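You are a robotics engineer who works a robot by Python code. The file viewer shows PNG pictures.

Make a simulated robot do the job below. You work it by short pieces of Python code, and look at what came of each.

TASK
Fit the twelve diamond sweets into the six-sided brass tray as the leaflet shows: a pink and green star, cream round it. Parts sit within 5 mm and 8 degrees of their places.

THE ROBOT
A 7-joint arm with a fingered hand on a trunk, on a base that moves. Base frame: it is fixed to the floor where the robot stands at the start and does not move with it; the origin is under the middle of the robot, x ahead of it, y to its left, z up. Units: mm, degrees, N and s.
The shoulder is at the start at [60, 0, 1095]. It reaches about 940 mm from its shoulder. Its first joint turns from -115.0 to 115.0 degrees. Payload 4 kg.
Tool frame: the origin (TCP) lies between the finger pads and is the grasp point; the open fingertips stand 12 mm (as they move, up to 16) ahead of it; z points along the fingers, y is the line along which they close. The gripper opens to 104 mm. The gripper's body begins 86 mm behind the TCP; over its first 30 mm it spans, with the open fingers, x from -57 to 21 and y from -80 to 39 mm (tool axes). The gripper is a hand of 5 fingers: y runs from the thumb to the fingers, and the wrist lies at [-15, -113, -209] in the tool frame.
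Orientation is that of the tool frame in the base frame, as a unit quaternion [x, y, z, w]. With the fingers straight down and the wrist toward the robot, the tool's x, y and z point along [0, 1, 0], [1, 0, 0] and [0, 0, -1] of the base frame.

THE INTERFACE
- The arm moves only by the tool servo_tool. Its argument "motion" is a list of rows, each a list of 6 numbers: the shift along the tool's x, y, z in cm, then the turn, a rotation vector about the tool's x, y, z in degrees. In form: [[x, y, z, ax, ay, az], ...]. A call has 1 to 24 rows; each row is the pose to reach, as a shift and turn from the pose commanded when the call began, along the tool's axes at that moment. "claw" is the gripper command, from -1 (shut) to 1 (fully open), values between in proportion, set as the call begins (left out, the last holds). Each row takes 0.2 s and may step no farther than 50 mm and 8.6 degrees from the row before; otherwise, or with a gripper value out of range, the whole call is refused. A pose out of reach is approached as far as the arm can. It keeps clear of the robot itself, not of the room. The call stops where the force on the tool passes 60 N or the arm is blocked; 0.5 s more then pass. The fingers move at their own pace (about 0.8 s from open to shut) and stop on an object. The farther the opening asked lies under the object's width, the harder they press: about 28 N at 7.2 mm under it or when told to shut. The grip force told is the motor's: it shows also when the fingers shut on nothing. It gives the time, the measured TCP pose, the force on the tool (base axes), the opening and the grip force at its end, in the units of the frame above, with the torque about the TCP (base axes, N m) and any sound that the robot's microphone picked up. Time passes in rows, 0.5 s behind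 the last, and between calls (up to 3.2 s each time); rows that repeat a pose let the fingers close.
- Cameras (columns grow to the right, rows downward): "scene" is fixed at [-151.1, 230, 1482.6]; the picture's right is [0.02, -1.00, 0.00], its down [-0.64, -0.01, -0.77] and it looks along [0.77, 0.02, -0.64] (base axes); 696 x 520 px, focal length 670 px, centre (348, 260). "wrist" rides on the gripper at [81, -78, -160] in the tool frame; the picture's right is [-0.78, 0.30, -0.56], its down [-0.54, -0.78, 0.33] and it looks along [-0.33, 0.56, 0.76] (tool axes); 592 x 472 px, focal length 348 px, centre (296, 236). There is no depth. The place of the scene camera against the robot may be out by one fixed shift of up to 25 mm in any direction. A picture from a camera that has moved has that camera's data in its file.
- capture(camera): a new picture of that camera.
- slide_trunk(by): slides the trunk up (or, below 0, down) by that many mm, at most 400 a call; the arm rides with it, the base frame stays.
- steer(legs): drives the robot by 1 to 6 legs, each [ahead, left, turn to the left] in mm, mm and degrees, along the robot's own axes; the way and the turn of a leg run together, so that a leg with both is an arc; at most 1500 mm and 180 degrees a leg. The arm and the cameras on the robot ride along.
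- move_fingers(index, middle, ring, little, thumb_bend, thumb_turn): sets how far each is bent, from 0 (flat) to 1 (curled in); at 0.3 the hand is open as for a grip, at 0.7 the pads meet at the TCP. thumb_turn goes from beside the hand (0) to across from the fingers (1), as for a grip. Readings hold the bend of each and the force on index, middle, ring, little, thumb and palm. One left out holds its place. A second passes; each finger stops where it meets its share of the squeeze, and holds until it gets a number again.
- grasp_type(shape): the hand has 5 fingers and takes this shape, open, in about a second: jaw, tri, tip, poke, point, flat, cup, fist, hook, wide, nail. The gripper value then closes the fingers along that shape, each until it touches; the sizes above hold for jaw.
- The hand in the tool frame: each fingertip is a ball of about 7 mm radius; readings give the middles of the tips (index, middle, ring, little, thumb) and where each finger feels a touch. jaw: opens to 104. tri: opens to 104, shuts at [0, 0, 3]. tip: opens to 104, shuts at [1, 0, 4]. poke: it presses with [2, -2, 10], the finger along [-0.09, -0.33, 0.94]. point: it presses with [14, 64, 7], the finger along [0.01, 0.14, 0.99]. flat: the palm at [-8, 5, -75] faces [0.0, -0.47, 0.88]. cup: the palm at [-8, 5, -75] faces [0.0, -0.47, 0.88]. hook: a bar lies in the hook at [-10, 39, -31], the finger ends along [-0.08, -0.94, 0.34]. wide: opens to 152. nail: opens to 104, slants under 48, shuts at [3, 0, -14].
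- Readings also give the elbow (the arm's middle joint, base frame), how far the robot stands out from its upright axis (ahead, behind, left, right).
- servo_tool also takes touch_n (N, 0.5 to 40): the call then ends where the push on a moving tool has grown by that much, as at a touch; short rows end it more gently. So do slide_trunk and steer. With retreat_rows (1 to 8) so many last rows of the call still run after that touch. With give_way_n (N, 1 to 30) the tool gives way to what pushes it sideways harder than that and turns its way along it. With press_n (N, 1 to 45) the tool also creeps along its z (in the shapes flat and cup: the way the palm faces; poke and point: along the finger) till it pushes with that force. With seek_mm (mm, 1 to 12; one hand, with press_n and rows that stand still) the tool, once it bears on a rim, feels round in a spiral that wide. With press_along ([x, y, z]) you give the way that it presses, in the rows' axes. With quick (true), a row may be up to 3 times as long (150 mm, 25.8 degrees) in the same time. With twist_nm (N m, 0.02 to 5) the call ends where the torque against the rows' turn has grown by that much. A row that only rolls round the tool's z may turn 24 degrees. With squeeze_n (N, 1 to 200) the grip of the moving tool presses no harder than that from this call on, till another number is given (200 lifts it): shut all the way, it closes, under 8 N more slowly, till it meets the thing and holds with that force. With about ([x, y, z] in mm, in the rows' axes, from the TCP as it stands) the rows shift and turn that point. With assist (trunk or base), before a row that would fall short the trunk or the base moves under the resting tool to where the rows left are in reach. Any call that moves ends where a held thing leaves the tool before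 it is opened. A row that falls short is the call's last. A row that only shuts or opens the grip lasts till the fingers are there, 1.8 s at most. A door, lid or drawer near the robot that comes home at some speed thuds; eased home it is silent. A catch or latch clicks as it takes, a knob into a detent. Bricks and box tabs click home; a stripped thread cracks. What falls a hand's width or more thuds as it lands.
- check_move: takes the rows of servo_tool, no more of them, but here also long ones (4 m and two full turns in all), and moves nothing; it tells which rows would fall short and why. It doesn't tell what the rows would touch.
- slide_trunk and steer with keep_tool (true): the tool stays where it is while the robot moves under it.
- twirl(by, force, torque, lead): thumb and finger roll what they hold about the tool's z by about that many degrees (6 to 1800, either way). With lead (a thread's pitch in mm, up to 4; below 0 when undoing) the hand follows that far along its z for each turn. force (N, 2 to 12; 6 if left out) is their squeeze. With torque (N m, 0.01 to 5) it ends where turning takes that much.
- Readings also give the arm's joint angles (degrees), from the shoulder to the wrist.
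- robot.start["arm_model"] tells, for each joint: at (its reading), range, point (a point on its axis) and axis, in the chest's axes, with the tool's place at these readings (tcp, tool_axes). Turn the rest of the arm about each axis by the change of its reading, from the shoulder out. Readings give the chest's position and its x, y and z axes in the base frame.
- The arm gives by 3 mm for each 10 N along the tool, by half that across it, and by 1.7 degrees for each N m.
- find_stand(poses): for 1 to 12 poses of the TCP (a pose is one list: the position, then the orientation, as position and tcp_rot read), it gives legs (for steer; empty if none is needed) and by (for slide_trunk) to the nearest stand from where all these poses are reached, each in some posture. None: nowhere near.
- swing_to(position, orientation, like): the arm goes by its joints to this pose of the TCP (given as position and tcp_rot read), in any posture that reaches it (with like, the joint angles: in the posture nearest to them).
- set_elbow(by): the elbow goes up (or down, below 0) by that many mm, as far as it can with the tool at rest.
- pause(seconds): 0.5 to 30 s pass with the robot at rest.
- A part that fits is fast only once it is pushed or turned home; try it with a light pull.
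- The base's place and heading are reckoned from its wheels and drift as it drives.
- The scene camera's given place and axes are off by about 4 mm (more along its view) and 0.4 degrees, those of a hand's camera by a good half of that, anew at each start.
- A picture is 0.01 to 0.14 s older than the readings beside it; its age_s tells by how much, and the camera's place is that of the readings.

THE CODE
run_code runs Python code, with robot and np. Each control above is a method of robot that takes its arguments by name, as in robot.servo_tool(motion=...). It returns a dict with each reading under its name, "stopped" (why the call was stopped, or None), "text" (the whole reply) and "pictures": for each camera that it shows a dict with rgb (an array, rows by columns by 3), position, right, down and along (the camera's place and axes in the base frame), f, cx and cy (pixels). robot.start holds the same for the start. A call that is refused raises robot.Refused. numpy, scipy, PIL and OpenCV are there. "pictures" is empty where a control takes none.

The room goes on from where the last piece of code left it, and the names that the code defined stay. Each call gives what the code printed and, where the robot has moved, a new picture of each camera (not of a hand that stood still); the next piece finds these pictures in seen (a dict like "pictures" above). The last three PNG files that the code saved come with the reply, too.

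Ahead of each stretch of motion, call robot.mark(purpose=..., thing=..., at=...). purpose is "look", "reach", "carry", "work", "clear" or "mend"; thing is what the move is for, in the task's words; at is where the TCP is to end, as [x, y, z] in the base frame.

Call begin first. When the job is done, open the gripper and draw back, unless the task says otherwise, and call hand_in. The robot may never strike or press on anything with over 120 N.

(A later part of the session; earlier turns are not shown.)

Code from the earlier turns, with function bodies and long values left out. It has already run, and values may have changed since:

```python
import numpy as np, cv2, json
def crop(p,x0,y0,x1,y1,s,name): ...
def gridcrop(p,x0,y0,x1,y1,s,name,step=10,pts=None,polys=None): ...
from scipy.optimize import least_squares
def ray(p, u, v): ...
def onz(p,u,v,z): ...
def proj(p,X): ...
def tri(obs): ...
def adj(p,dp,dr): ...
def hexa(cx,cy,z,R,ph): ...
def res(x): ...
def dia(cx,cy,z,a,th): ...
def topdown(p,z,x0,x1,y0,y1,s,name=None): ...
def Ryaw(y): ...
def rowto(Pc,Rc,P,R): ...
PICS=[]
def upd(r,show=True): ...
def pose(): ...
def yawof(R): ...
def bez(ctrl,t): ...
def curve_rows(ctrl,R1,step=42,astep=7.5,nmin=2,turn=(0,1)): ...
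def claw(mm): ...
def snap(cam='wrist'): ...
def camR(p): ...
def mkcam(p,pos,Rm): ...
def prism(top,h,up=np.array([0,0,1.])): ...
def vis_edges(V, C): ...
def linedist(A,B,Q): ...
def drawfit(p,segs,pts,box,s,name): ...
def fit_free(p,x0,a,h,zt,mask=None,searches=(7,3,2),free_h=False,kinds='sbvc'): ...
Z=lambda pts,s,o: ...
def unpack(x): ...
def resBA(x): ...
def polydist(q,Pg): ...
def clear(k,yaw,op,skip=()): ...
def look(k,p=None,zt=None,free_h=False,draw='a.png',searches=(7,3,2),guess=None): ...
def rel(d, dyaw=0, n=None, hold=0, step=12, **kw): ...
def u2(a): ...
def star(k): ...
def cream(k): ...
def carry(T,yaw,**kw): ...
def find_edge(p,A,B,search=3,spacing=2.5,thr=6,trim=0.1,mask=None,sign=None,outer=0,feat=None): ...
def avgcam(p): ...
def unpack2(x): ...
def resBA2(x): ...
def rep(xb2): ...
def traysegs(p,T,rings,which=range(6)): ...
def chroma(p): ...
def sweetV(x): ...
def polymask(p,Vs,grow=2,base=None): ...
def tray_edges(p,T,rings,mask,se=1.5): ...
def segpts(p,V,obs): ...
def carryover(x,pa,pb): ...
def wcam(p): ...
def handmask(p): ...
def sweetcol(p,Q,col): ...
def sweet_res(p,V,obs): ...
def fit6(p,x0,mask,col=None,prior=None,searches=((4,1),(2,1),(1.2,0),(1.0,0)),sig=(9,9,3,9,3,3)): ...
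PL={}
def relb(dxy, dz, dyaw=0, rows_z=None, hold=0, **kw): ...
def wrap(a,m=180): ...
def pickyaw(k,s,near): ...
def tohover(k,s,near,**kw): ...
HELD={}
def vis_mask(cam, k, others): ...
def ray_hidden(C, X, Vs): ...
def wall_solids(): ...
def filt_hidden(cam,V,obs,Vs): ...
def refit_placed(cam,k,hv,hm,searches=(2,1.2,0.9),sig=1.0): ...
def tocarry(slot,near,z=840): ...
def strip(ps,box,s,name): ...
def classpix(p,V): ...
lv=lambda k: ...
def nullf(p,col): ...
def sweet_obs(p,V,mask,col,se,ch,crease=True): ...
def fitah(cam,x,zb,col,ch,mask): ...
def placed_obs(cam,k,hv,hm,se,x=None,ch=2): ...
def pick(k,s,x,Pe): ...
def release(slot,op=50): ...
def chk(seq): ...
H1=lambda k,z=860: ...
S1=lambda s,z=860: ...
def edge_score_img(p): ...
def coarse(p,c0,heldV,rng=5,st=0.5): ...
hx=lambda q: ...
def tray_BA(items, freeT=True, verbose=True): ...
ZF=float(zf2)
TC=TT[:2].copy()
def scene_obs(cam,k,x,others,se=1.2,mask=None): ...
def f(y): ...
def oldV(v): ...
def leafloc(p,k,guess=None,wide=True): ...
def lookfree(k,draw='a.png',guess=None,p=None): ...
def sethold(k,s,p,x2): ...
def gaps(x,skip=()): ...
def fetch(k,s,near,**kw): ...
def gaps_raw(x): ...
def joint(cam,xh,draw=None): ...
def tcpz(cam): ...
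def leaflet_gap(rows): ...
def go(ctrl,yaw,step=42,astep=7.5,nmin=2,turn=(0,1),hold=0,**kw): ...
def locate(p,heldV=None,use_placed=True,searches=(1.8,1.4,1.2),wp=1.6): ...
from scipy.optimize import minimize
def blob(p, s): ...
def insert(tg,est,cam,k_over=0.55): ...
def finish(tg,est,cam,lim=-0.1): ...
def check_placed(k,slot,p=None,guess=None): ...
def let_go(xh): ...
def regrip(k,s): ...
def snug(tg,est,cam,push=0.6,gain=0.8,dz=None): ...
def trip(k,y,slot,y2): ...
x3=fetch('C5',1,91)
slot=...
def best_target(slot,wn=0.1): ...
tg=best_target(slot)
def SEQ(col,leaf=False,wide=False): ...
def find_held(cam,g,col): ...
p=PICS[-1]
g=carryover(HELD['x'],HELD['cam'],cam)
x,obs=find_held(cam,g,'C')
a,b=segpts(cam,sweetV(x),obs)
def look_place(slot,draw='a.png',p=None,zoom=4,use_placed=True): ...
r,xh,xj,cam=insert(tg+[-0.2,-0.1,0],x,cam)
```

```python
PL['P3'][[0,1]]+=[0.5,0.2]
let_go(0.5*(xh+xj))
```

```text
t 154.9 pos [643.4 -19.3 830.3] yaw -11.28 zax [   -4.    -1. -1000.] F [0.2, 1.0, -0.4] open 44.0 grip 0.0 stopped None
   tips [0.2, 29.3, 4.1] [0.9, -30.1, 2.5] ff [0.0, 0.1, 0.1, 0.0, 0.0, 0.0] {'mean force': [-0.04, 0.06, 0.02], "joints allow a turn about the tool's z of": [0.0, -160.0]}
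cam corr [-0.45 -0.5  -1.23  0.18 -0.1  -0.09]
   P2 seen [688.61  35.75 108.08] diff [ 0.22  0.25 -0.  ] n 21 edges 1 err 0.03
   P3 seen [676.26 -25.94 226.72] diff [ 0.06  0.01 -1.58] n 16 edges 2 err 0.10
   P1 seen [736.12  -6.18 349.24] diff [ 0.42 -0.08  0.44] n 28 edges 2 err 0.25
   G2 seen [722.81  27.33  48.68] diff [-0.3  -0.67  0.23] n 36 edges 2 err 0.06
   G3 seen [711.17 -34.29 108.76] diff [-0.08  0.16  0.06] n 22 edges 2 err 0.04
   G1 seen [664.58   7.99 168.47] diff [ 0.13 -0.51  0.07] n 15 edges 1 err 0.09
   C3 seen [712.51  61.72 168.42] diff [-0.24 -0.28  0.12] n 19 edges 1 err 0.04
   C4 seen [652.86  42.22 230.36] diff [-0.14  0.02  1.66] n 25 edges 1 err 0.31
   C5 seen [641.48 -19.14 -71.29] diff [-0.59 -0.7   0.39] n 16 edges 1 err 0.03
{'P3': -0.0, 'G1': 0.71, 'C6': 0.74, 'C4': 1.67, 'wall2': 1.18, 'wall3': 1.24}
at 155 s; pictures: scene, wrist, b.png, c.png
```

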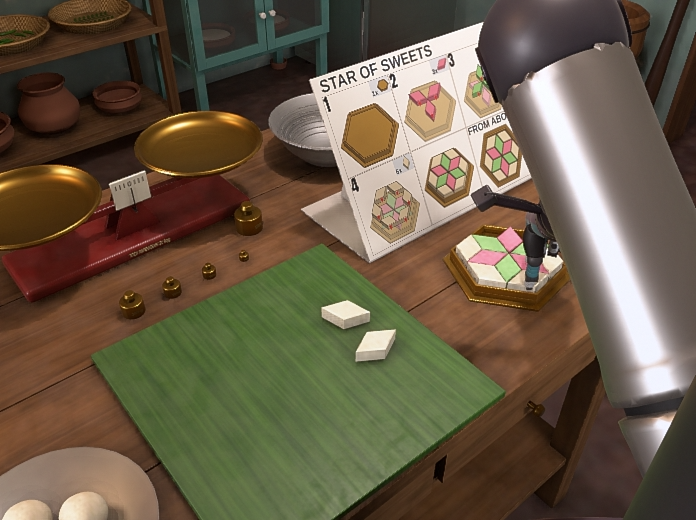

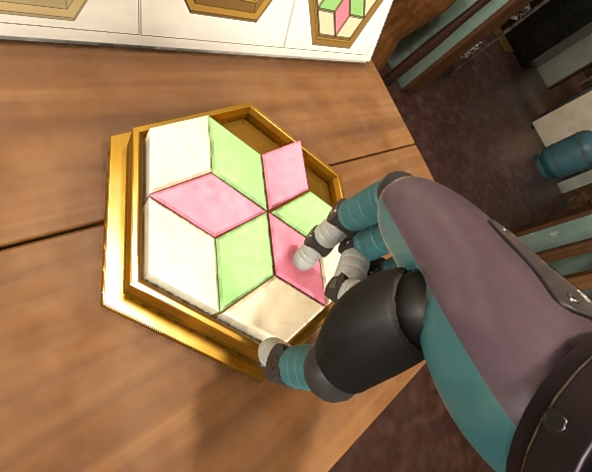

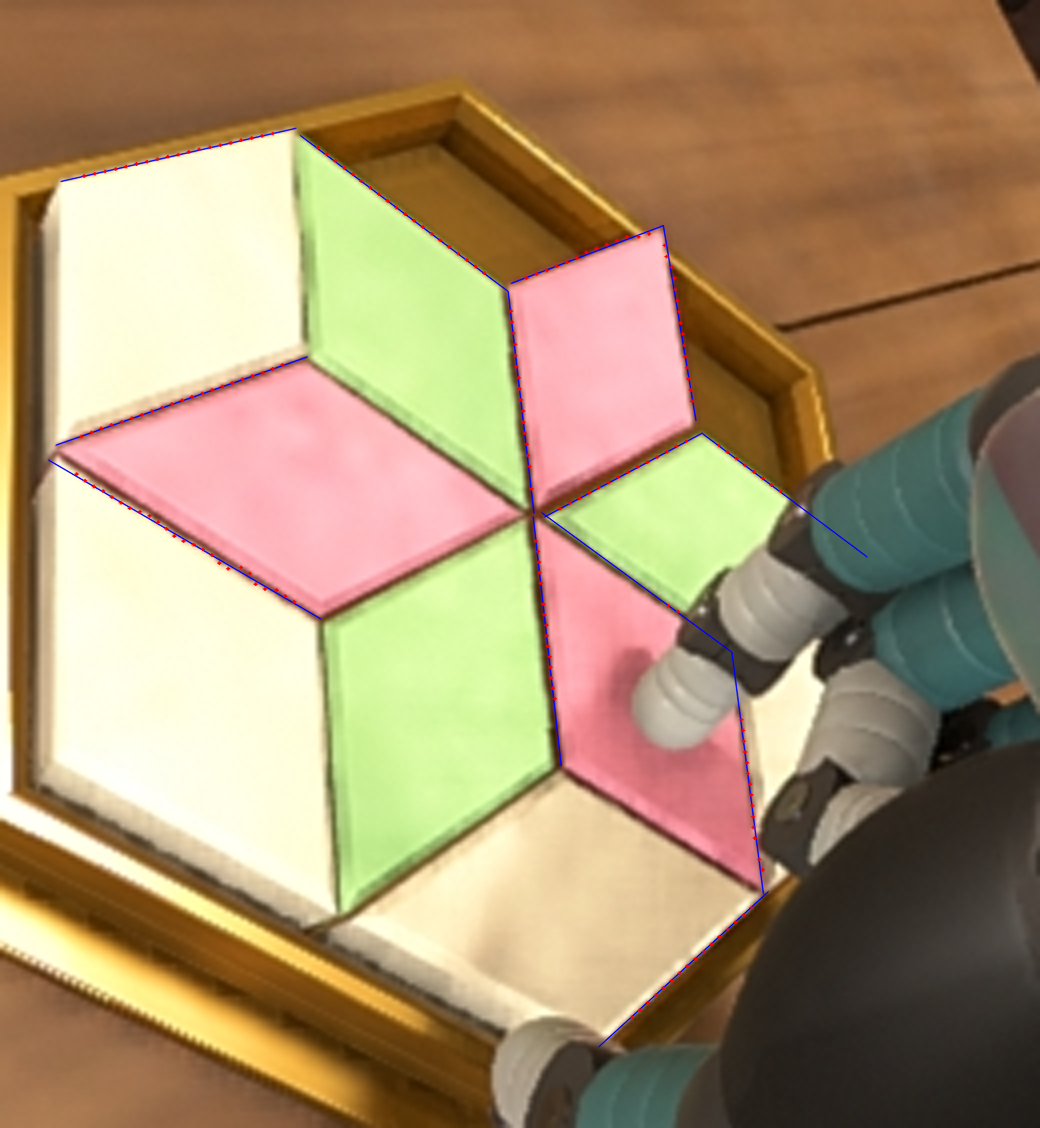

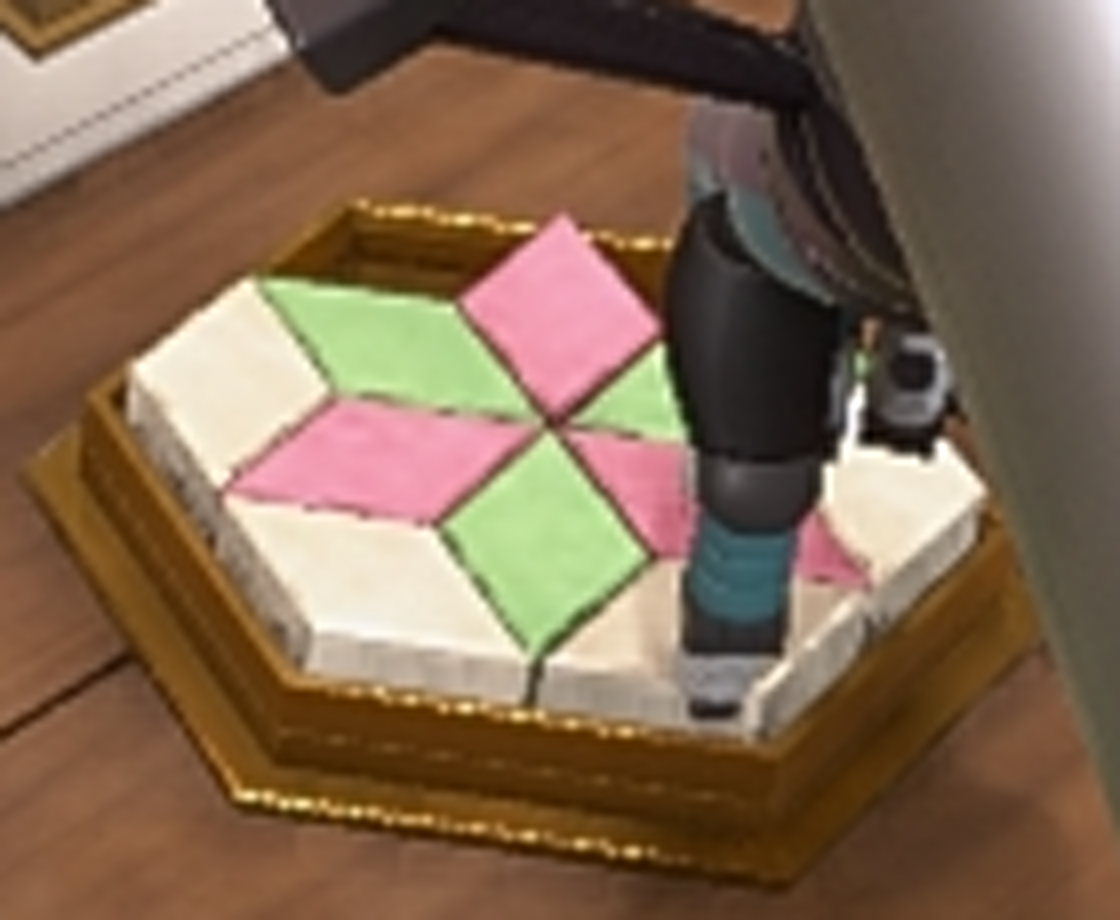

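```python
import inspect
for k,v in PL.items(): print(k,np.round(v,2))
print(pose())
for i in (5,0):
    s=cream(i); t=best_target(s); print(i,np.round(s,2),np.round(t,2),gaps(t))
p=snap('scene'); crop(p,440,200,580,315,6,'a.png')
from PIL import Image
Image.fromarray(p['rgb']).resize((1392,1040)).save('b.png')
p=snap('wrist'); Image.fromarray(p['rgb']).resize((1184,944)).save('c.png')
```

```text
P2 [688.39  35.5  815.   108.08   0.     0.  ]
P3 [676.2  -25.95 815.   228.3    0.     0.  ]
P1 [735.7  -6.1 815.  348.8   0.    0. ]
G2 [723.11  27.99 815.    48.44   0.     0.  ]
G3 [711.25 -34.45 815.   108.7    0.     0.  ]
G1 [664.45   8.5  815.   168.4    0.     0.  ]
C3 [712.75  62.   815.   168.3    0.     0.  ]
C6 [687.3 -60.6 815.  167.8   0.    0. ]
C4 [653.   42.2 815.  228.7   0.    0. ]
C5 [641.48 -19.14 815.   -71.29   0.     0.  ]
(array([643.4, -19.3, 830.3]), array([[ 0.2 ,  0.98, -0.  ],
       [ 0.98, -0.2 , -0.  ],
       [-0.  , -0.  , -1.  ]]))
5 [747.97 -41.21 408.47] [747.24 -40.62 408.47] {'P1': 1.18, 'G3': 1.22, 'C6': 2.33, 'wall4': 1.47, 'wall5': 1.51}
0 [760.59  20.66 108.47] [759.36  21.21 108.47] {'P1': 0.8, 'G2': 1.7, 'C3': 1.08, 'wall0': 1.08, 'wall5': 2.0}
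at 155 s; pictures: a.png, b.png, c.png
```

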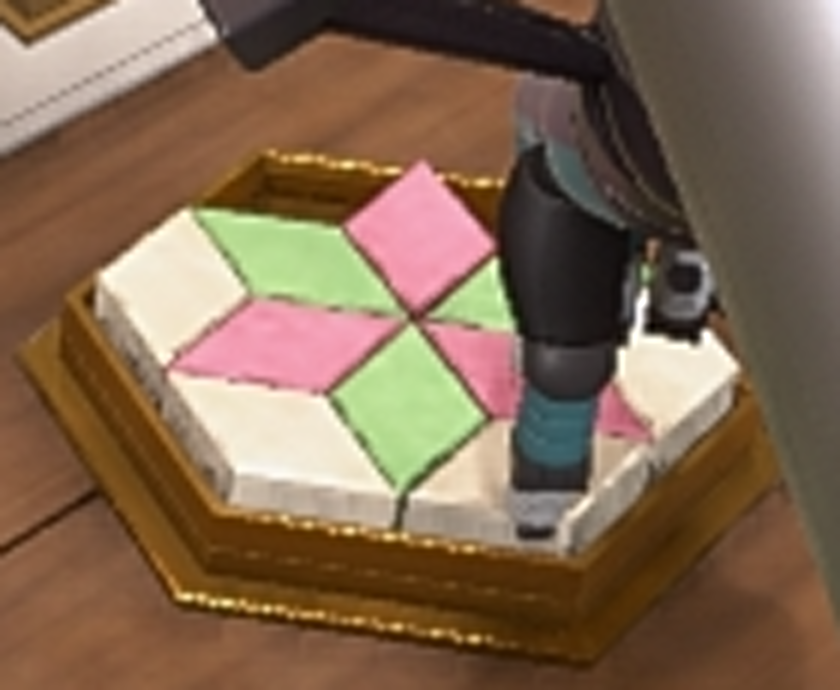

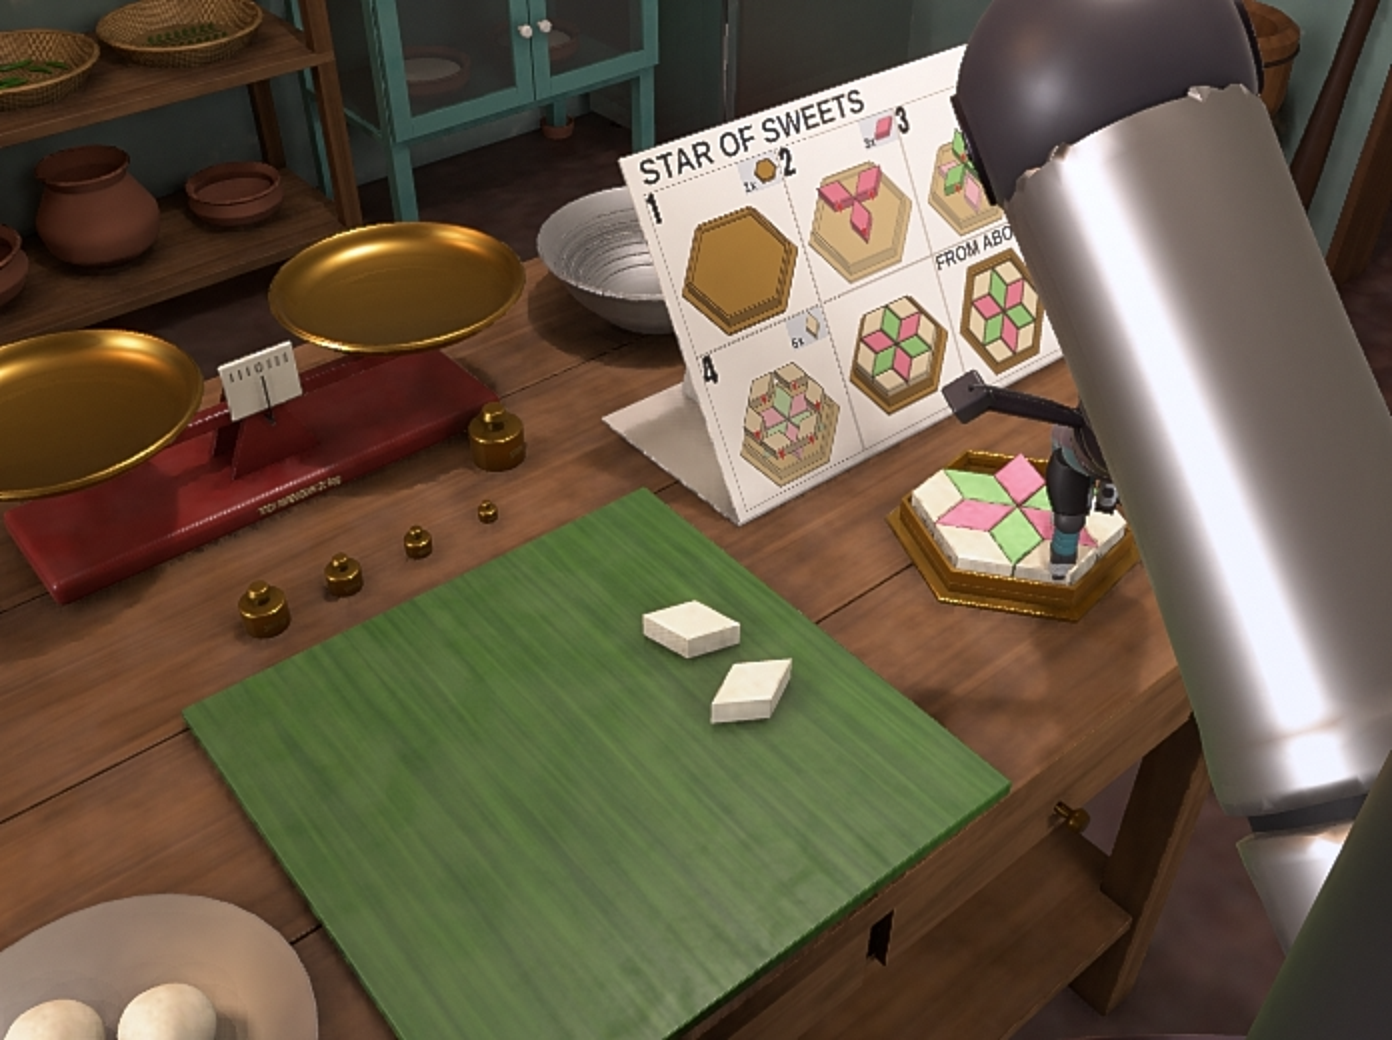

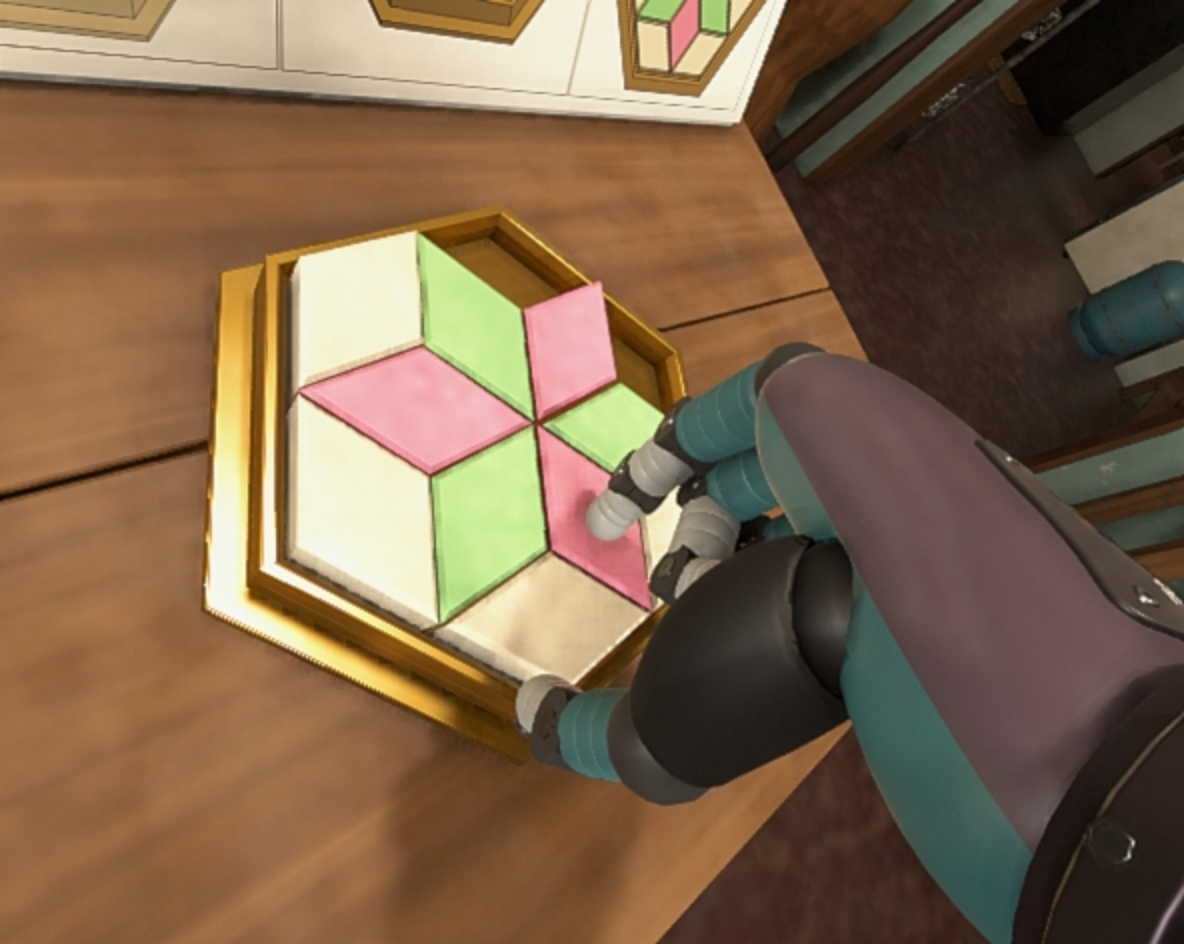

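```python
x3=fetch('C1',-1,24)
print(x3)
```

```text
C1 yaw 24.0 clear [(np.float64(77.5), 'C2'), (np.float64(14.4), 'C2')]
t 157.6 pos [566.4 255.2 838.8] yaw 23.99 zax [   -2.     1. -1000.] F [0.2, 0.6, -1.2] open 48.7 grip 0.0 stopped None
   tips [-0.1, 31.5, 4.3] [0.1, -32.7, 3.2] ff [0.1, 0.0, 0.0, 0.1, 0.0, 0.0] {"joints allow a turn about the tool's z of": [170.0, -340.0]}
   joints [-42.5, 48.7, -22.6, 99.5, -71.7, -12.1, 84.1] rows 12 leaflet gap 90
C1 fit [567.11 255.8   83.87] err 0.21 n 105 moved [-0.11 -0.13 -0.16] cam [-0.51 -0.71  0.71] sd 0.48 ['C1', 'C2'] TCP [565.6  254.88 839.35] in tool [ 0.18  1.78 26.05]
descent [  2.27   0.92 -26.75] dyaw -0.0
t 159.2 pos [568.4 256.5 811.6] yaw 23.99 zax [   -2.     1. -1000.] F [0.7, 0.8, -0.5] open 48.7 grip 0.1 stopped None
   tips [-0.1, 31.5, 4.3] [0.1, -32.7, 3.2] ff [0.0, 0.1, 0.0, 0.1, 0.0, 0.0] {"joints allow a turn about the tool's z of": [170.0, -340.0]}
C1 fit [567.14 255.85  84.12] err 0.18 n 101 moved [-0.07 -0.07  0.1 ] cam [ 0.03 -0.45  0.2 ] sd 0.49 ['C1', 'C2'] TCP [568.44 255.84 811.59] in tool [ 0.54 -1.18 -1.71]
t 160.8 pos [568.4 256.7 811.5] yaw 23.99 zax [    1.     2. -1000.] F [0.0, 0.2, 0.8] open 29.3 grip 5.9 stopped None
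   tips [-0.5, 19.8, 4.1] [-0.5, -26.0, 2.8] ff [5.8, 0.1, 0.1, 0.0, 5.8, 0.0] {'mean force': [-0.04, 0.12, 0.16], 'touch': [[0.0, 16.3, 4.5], None, None, None, [0.2, -19.0, 2.4]], "joints allow a turn about the tool's z of": [170.0, -340.0]}
C1 fit [567.66 256.3   83.78] err 0.18 n 80 moved [ 0.45  0.38 -0.25] cam [ 0.17 -0.38  0.29] sd 0.53 ['C1', 'C2'] TCP [568.76 256.11 811.71] in tool [ 0.63 -0.92 -1.59]
   rel yaw -0.21
[567.66 256.3  813.3   83.78   0.     0.  ]
at 161 s; pictures: scene, wrist, a.png
```

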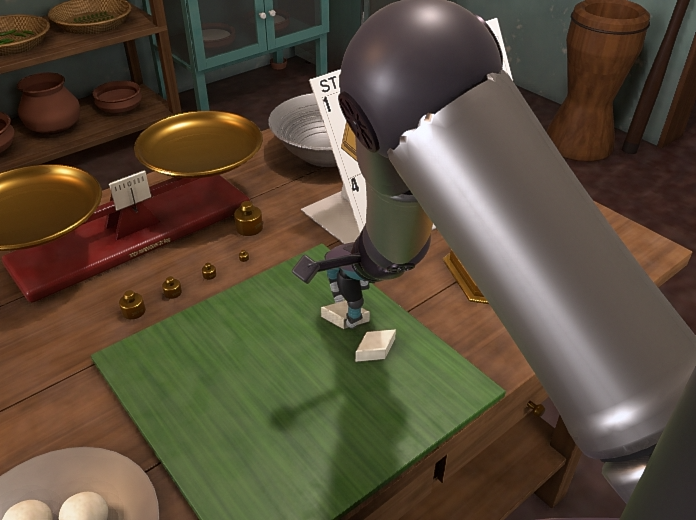

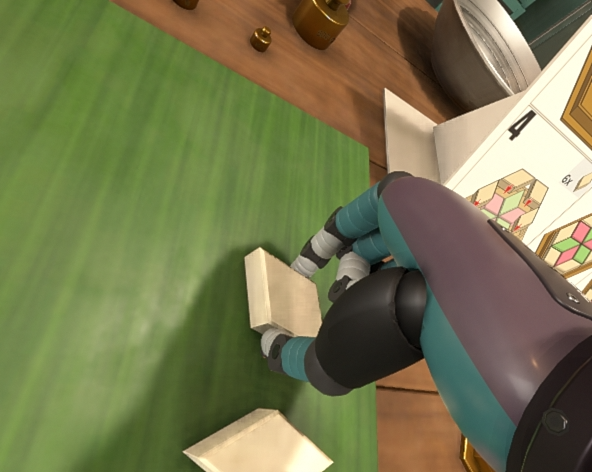

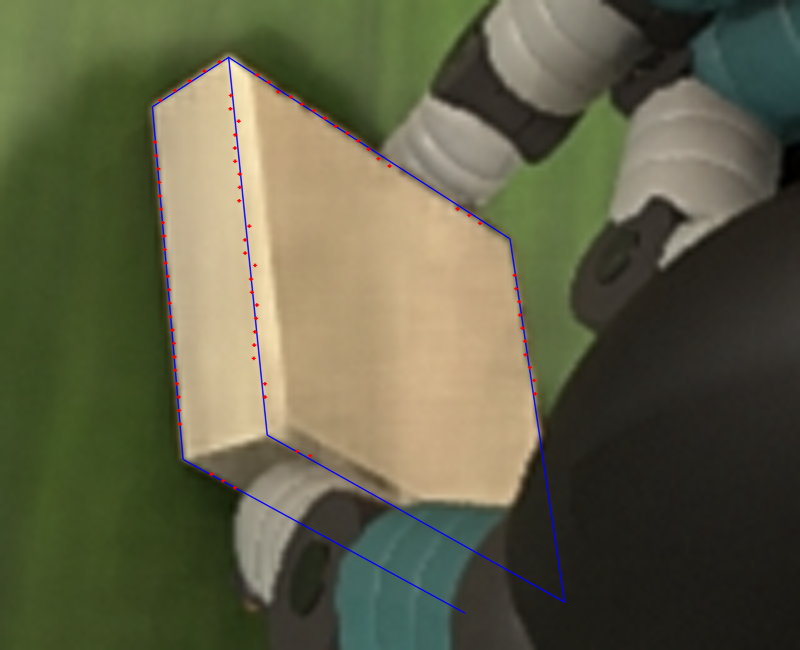

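```python
slot=cream(5); tg=best_target(slot); print(tg,gaps(tg))
r=tocarry(tg,-11.5,z=843)
xh,cam,p=look_place(tg,draw='b.png'); xj=joint(cam,xh,'c.png')
print(xh,xj)
```

```text
[747.24 -40.62 408.47] {'P1': 1.18, 'G3': 1.22, 'C6': 2.33, 'wall4': 1.47, 'wall5': 1.51}
t 163.8 pos [747.4 -40.2 842.7] yaw -11.61 zax [   -3.     0. -1000.] F [-0.2, 0.0, -0.5] open 29.4 grip 6.3 stopped None
   tips [-0.5, 19.8, 4.1] [-0.5, -26.0, 2.8] ff [6.1, 0.0, 0.0, 0.1, 6.0, 0.0] {'touch': [[0.1, 16.2, 3.5], None, None, None, [-0.5, -19.3, 2.6]], "joints allow a turn about the tool's z of": [10.0, -90.0]}
   joints [-20.4, 68.5, -44.7, 69.8, -107.4, -26.8, 144.4] rows 13 leaflet gap 82
cam corr [-0.83 -0.31 -0.6  -0.01 -0.03  0.07] ntray 193
held pred [746.54 -40.08 843.54  48.41  -0.06   0.18] 
held fit  [746.49 -40.4  843.21  49.59  -0.39  -0.17] err 0.21 n 58
to target [ 0.74 -0.22] dyaw -1.12 drop 28.2 tcp z 841.8
   P2 diff [-0.11 -0.32 -0.18] n 40 edges 3
   P3 diff [-0.04 -0.54 -0.53] n 30 edges 2
   P1 diff [ 0.22 -0.18  0.7 ] n 66 edges 3
   G2 diff [ 0.   -0.04  0.3 ] n 46 edges 2
   G1 diff [-0.05  0.15  0.24] n 30 edges 1
   C3 diff [-0.01 -0.07  0.09] n 37 edges 2
   C6 diff [-0.19  0.33 -0.26] n 31 edges 2
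joint [746.79 -40.67 842.48  49.75  -0.65  -0.53  -0.93   0.52] n scene 0
[746.49 -40.4  843.21  49.59  -0.39  -0.17] [746.79 -40.67 842.48  49.75  -0.65  -0.53]
at 164 s; pictures: scene, wrist, b.png, c.png
```

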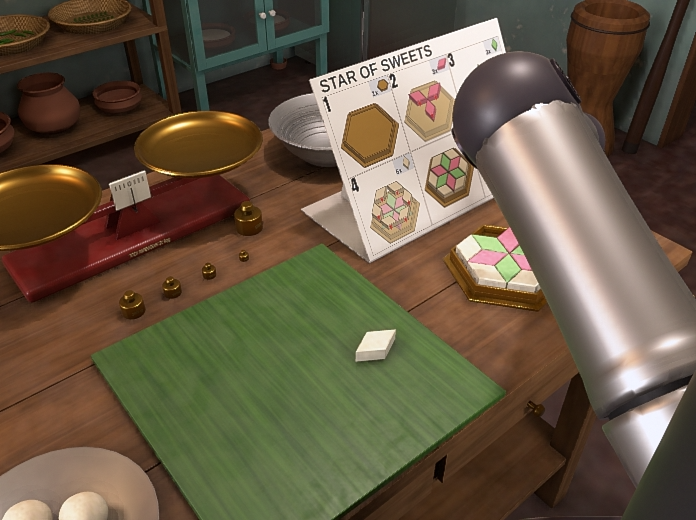

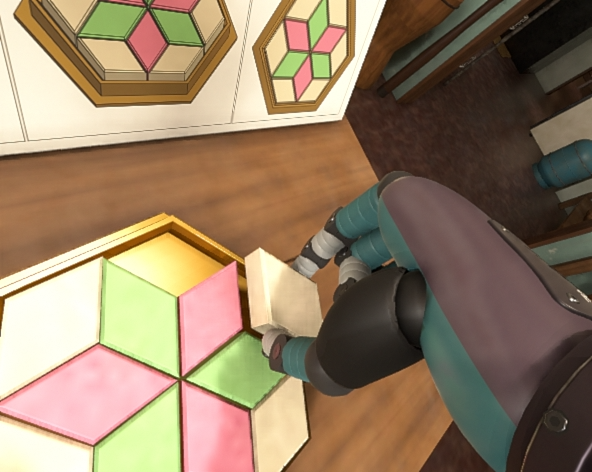

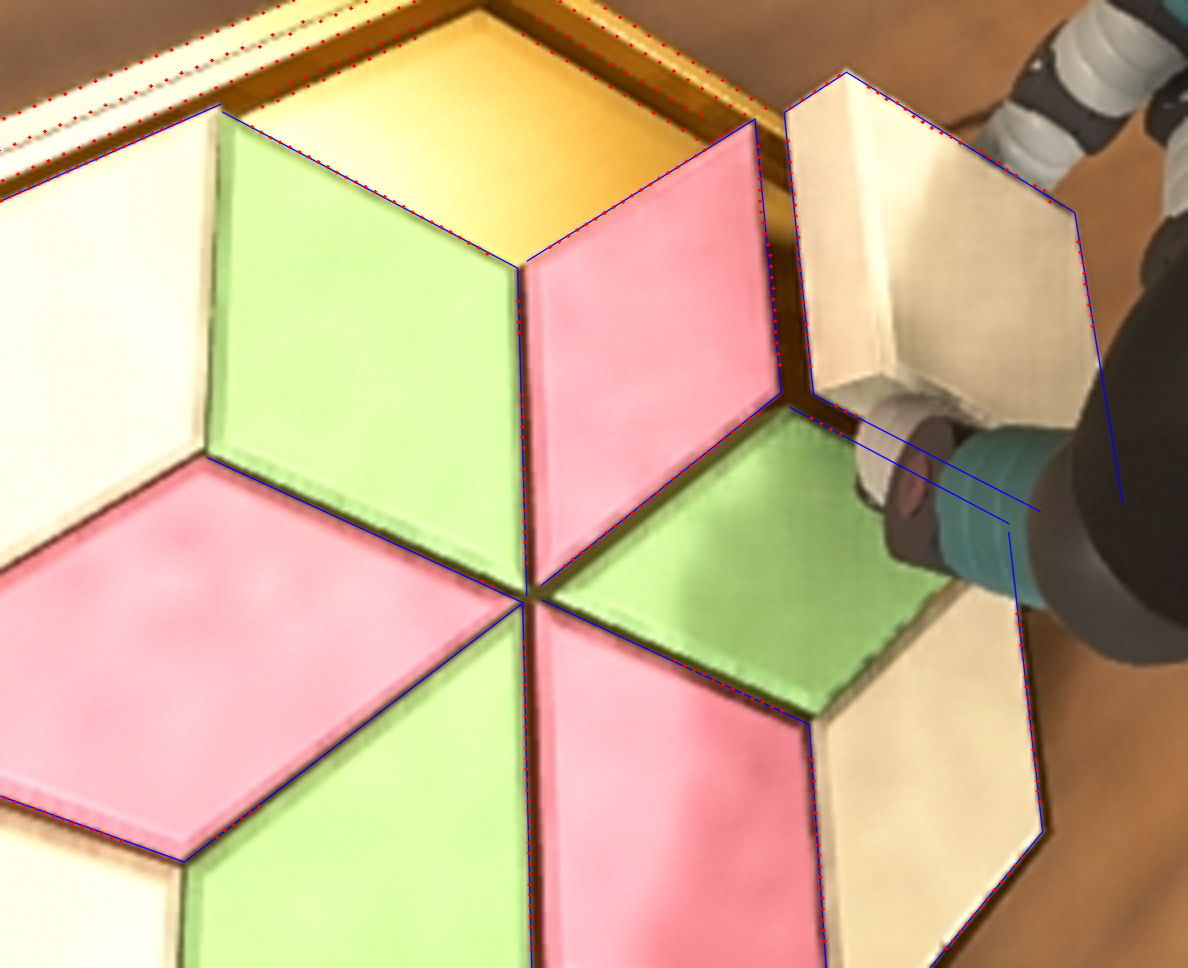

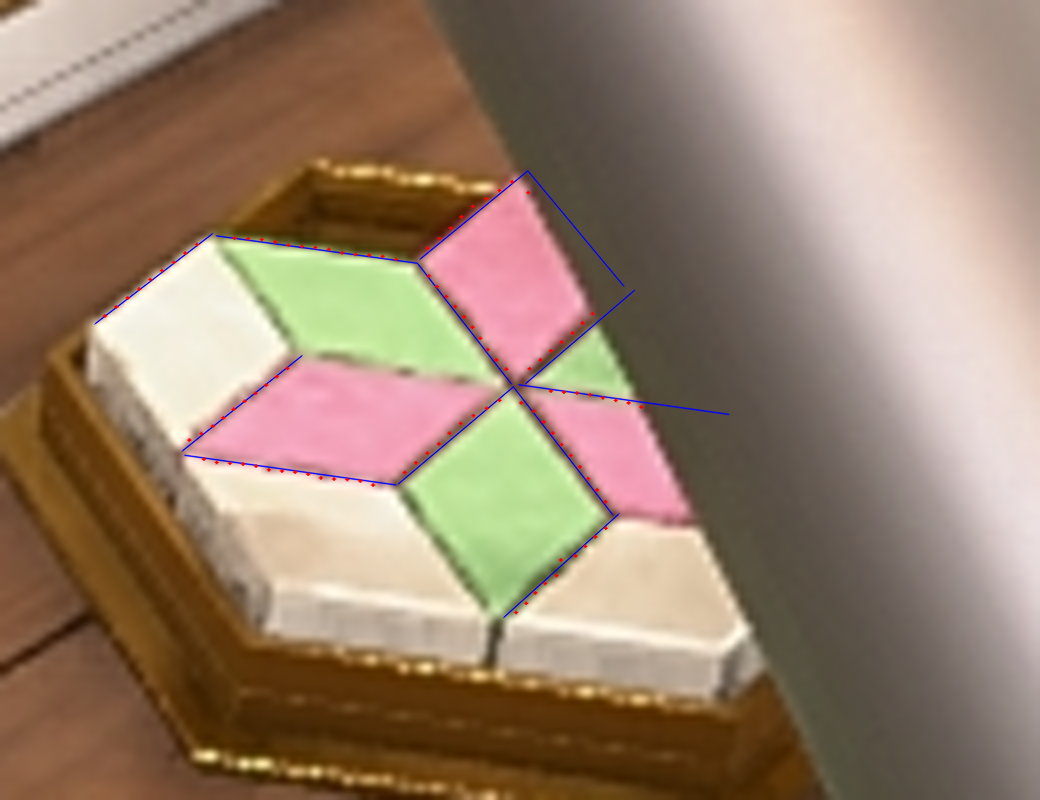

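```python
est=0.5*(xh+xj); est[3]=49.2; est[0]=746.55; est[1]=-40.4
r,xh,xj,cam=insert(tg,est,cam)
```

```text
t 165.6 pos [748.6 -41.9 829.8] yaw -12.02 zax [   -3.     0. -1000.] F [-0.1, -0.2, 0.9] open 29.4 grip 6.1 stopped None
   tips [-0.5, 19.8, 4.1] [-0.5, -26.0, 2.8] ff [6.0, 0.0, 0.1, 0.1, 6.0, 0.0] {'mean force': [-0.61, 0.2, -0.71], 'touch': [[0.0, 15.1, 4.1], None, None, None, [0.5, -18.9, 2.9]], "joints allow a turn about the tool's z of": [10.0, -90.0]}
cam corr [ 0.27  0.18 -0.41 -0.   -0.05  0.06] ntray 192
held pred [747.98 -41.24 830.52  48.6   -0.62  -0.27] 
held fit  [748.21 -41.36 830.41  49.74  -0.64  -0.34] err 0.18 n 33
to target [-0.98  0.74] dyaw -1.27 drop 15.4 tcp z 829.4
   P2 diff [-0.07 -0.2  -0.25] n 40 edges 2
   P3 diff [-0.05 -0.49 -0.64] n 34 edges 2
   P1 diff [0.02 0.02 0.6 ] n 48 edges 2
   G2 diff [0.03 0.01 0.27] n 51 edges 2
   G1 diff [-0.07  0.23  0.13] n 28 edges 1
   C3 diff [-0.01 -0.01 -0.  ] n 37 edges 1
   C6 diff [-0.27  0.28 -0.29] n 25 edges 2
joint [747.93 -41.02 830.9   49.82  -0.09  -0.12  -0.94   0.62] n scene 0
{'P1': 1.75, 'G3': 2.26, 'C6': 3.79, 'wall4': -0.21, 'wall5': 0.19} {'P1': 1.3, 'G3': 1.91, 'C6': 3.5, 'wall4': 0.16, 'wall5': 0.52}
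at 166 s; pictures: scene, wrist, a.png, b.png
```

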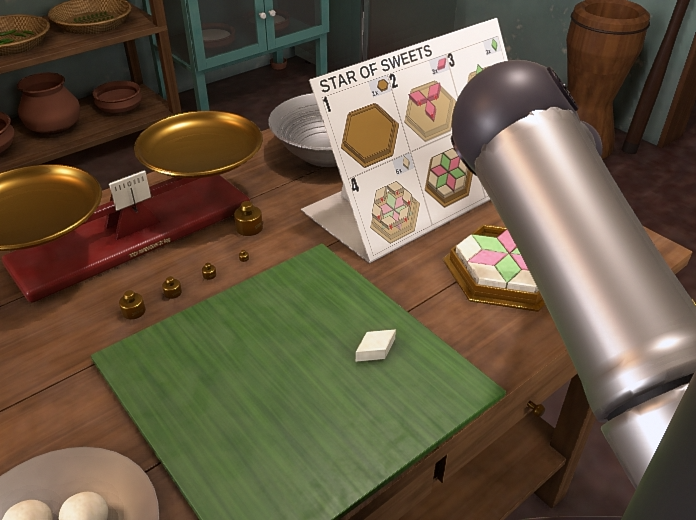

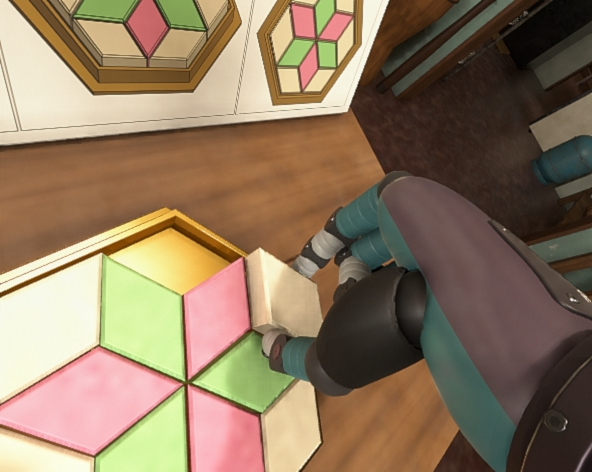

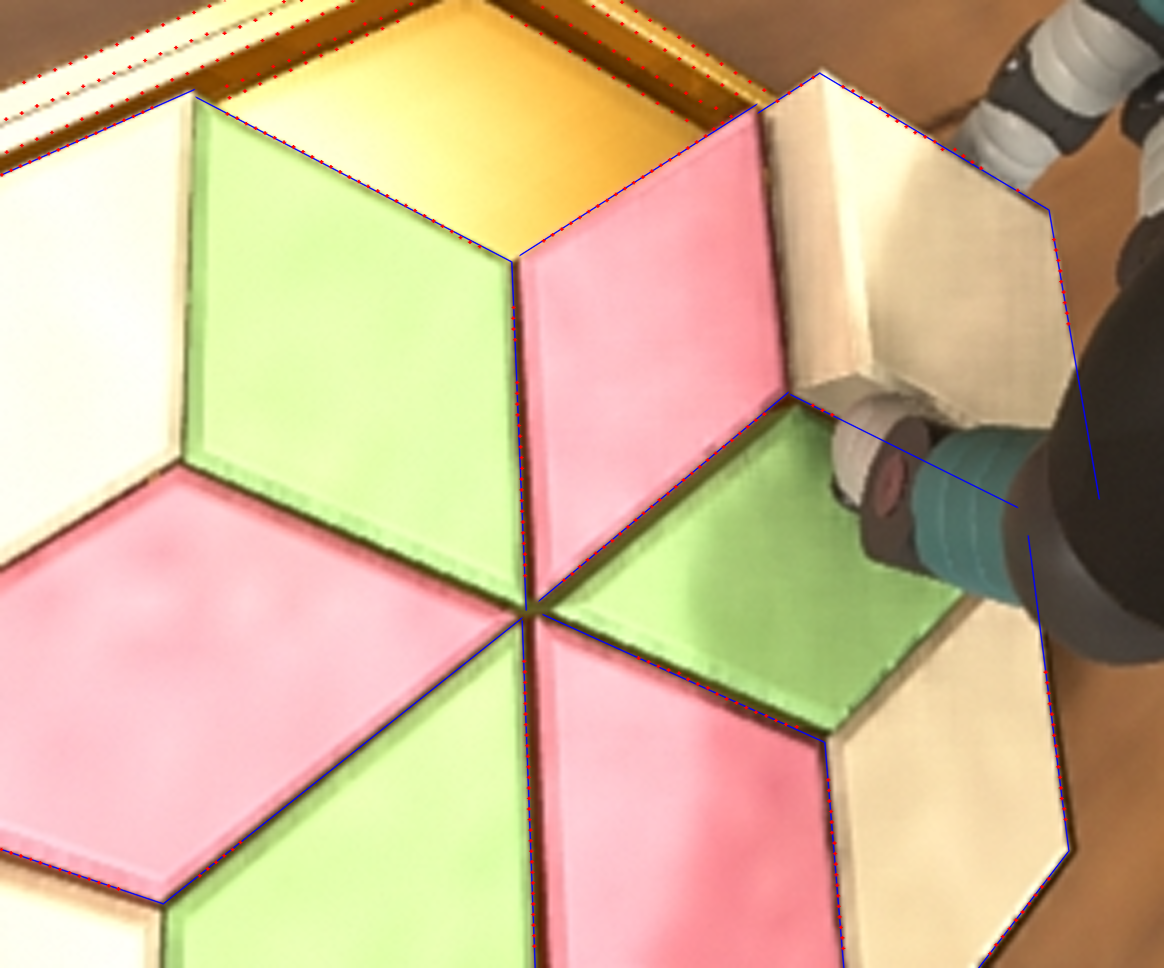

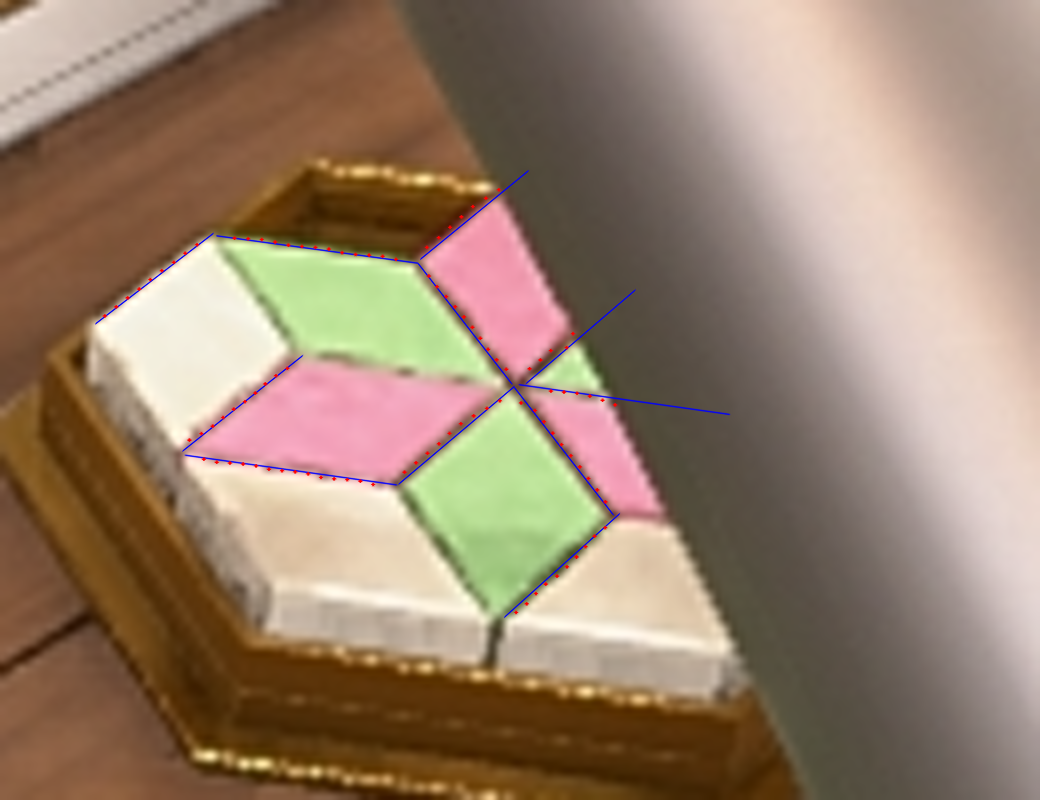

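```python
est=0.5*(xh+xj); est[3]=49.3
ok,xh,cam=snug(tg,est,cam,push=0.1,gain=0.8,dz=-0.5)
print(ok)
```

```text
t 166.6 pos [748.9 -40.9 829.1] yaw -12.50 zax [   -3.     0. -1000.] F [0.4, 0.5, 0.2] open 29.4 grip 6.4 stopped None
   tips [-0.5, 19.8, 4.1] [-0.5, -26.0, 2.8] ff [6.1, 0.1, 0.0, 0.0, 6.1, 0.0] {'mean force': [0.06, 0.2, -0.33], 'touch': [[-0.6, 15.7, 4.2], None, None, None, [0.3, -19.2, 2.7]], "joints allow a turn about the tool's z of": [10.0, -90.0]}
cam corr [-1.03  0.61 -0.44  0.02 -0.03  0.08] ntray 185
held pred [747.   -40.33 829.71  48.84  -0.46  -0.26] 
held fit  [747.1  -40.48 829.69  49.44  -0.45  -0.27] err 0.15 n 32
to target [ 0.13 -0.14] dyaw -0.96 drop 14.7 tcp z 828.3
   P2 diff [-0.07 -0.26 -0.19] n 45 edges 3
   P3 diff [-0.06 -0.51 -0.58] n 33 edges 2
   P1 diff [-0.01 -0.01  0.46] n 44 edges 2
   G2 diff [-0.06 -0.11  0.16] n 47 edges 2
   G1 diff [-0.07  0.21  0.18] n 29 edges 1
   C3 diff [-0.03 -0.03  0.1 ] n 36 edges 1
   C6 diff [-0.27  0.3  -0.46] n 24 edges 2
joint [747.93 -41.39 828.3   49.89  -0.19  -0.07  -0.97   0.61] n scene 0
{'P1': 1.17, 'G3': 1.51, 'C6': 2.99, 'wall4': 0.45, 'wall5': 0.97}
t 168.0 pos [748.9 -40.9 829.3] yaw -12.50 zax [   -3.     0. -1000.] F [-0.9, -0.9, -0.1] open 45.2 grip 0.2 stopped None
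   tips [-1.0, 29.0, 3.3] [-0.3, -29.6, 2.8] ff [0.0, 0.0, 0.0, 0.0, 0.1, 0.0] {'mean force': [0.12, -0.09, -0.2], "joints allow a turn about the tool's z of": [10.0, -90.0]}
cam corr [-0.73  0.85 -0.42 -0.03  0.03  0.02]
   P2 seen [688.3   35.33 107.67] diff [-0.09 -0.17 -0.41] n 47 edges 2 err 0.07
   P3 seen [676.11 -26.38 227.77] diff [-0.09 -0.43 -0.53] n 32 edges 2 err 0.10
   P1 seen [736.03  -6.35 349.22] diff [ 0.33 -0.25  0.42] n 67 edges 3 err 0.08
   G2 seen [723.04  27.96  48.56] diff [-0.06 -0.03  0.12] n 47 edges 2 err 0.11
   G1 seen [664.35   8.83 168.61] diff [-0.1   0.33  0.21] n 29 edges 1 err 0.07
   C3 seen [712.81  62.06 167.99] diff [ 0.06  0.06 -0.31] n 74 edges 2 err 0.11
   C6 seen [687.04 -60.24 167.35] diff [-0.26  0.36 -0.45] n 24 edges 2 err 0.06
   C1 seen [746.15 -40.88  49.25] diff [-1.37  0.05 -0.42] n 37 edges 2 err 0.11
{'P1': 0.89, 'G3': 0.23, 'C6': 1.41, 'wall4': 1.16, 'wall5': 2.39}
True
at 168 s; pictures: scene, wrist, a.png, b.png, c.png
```

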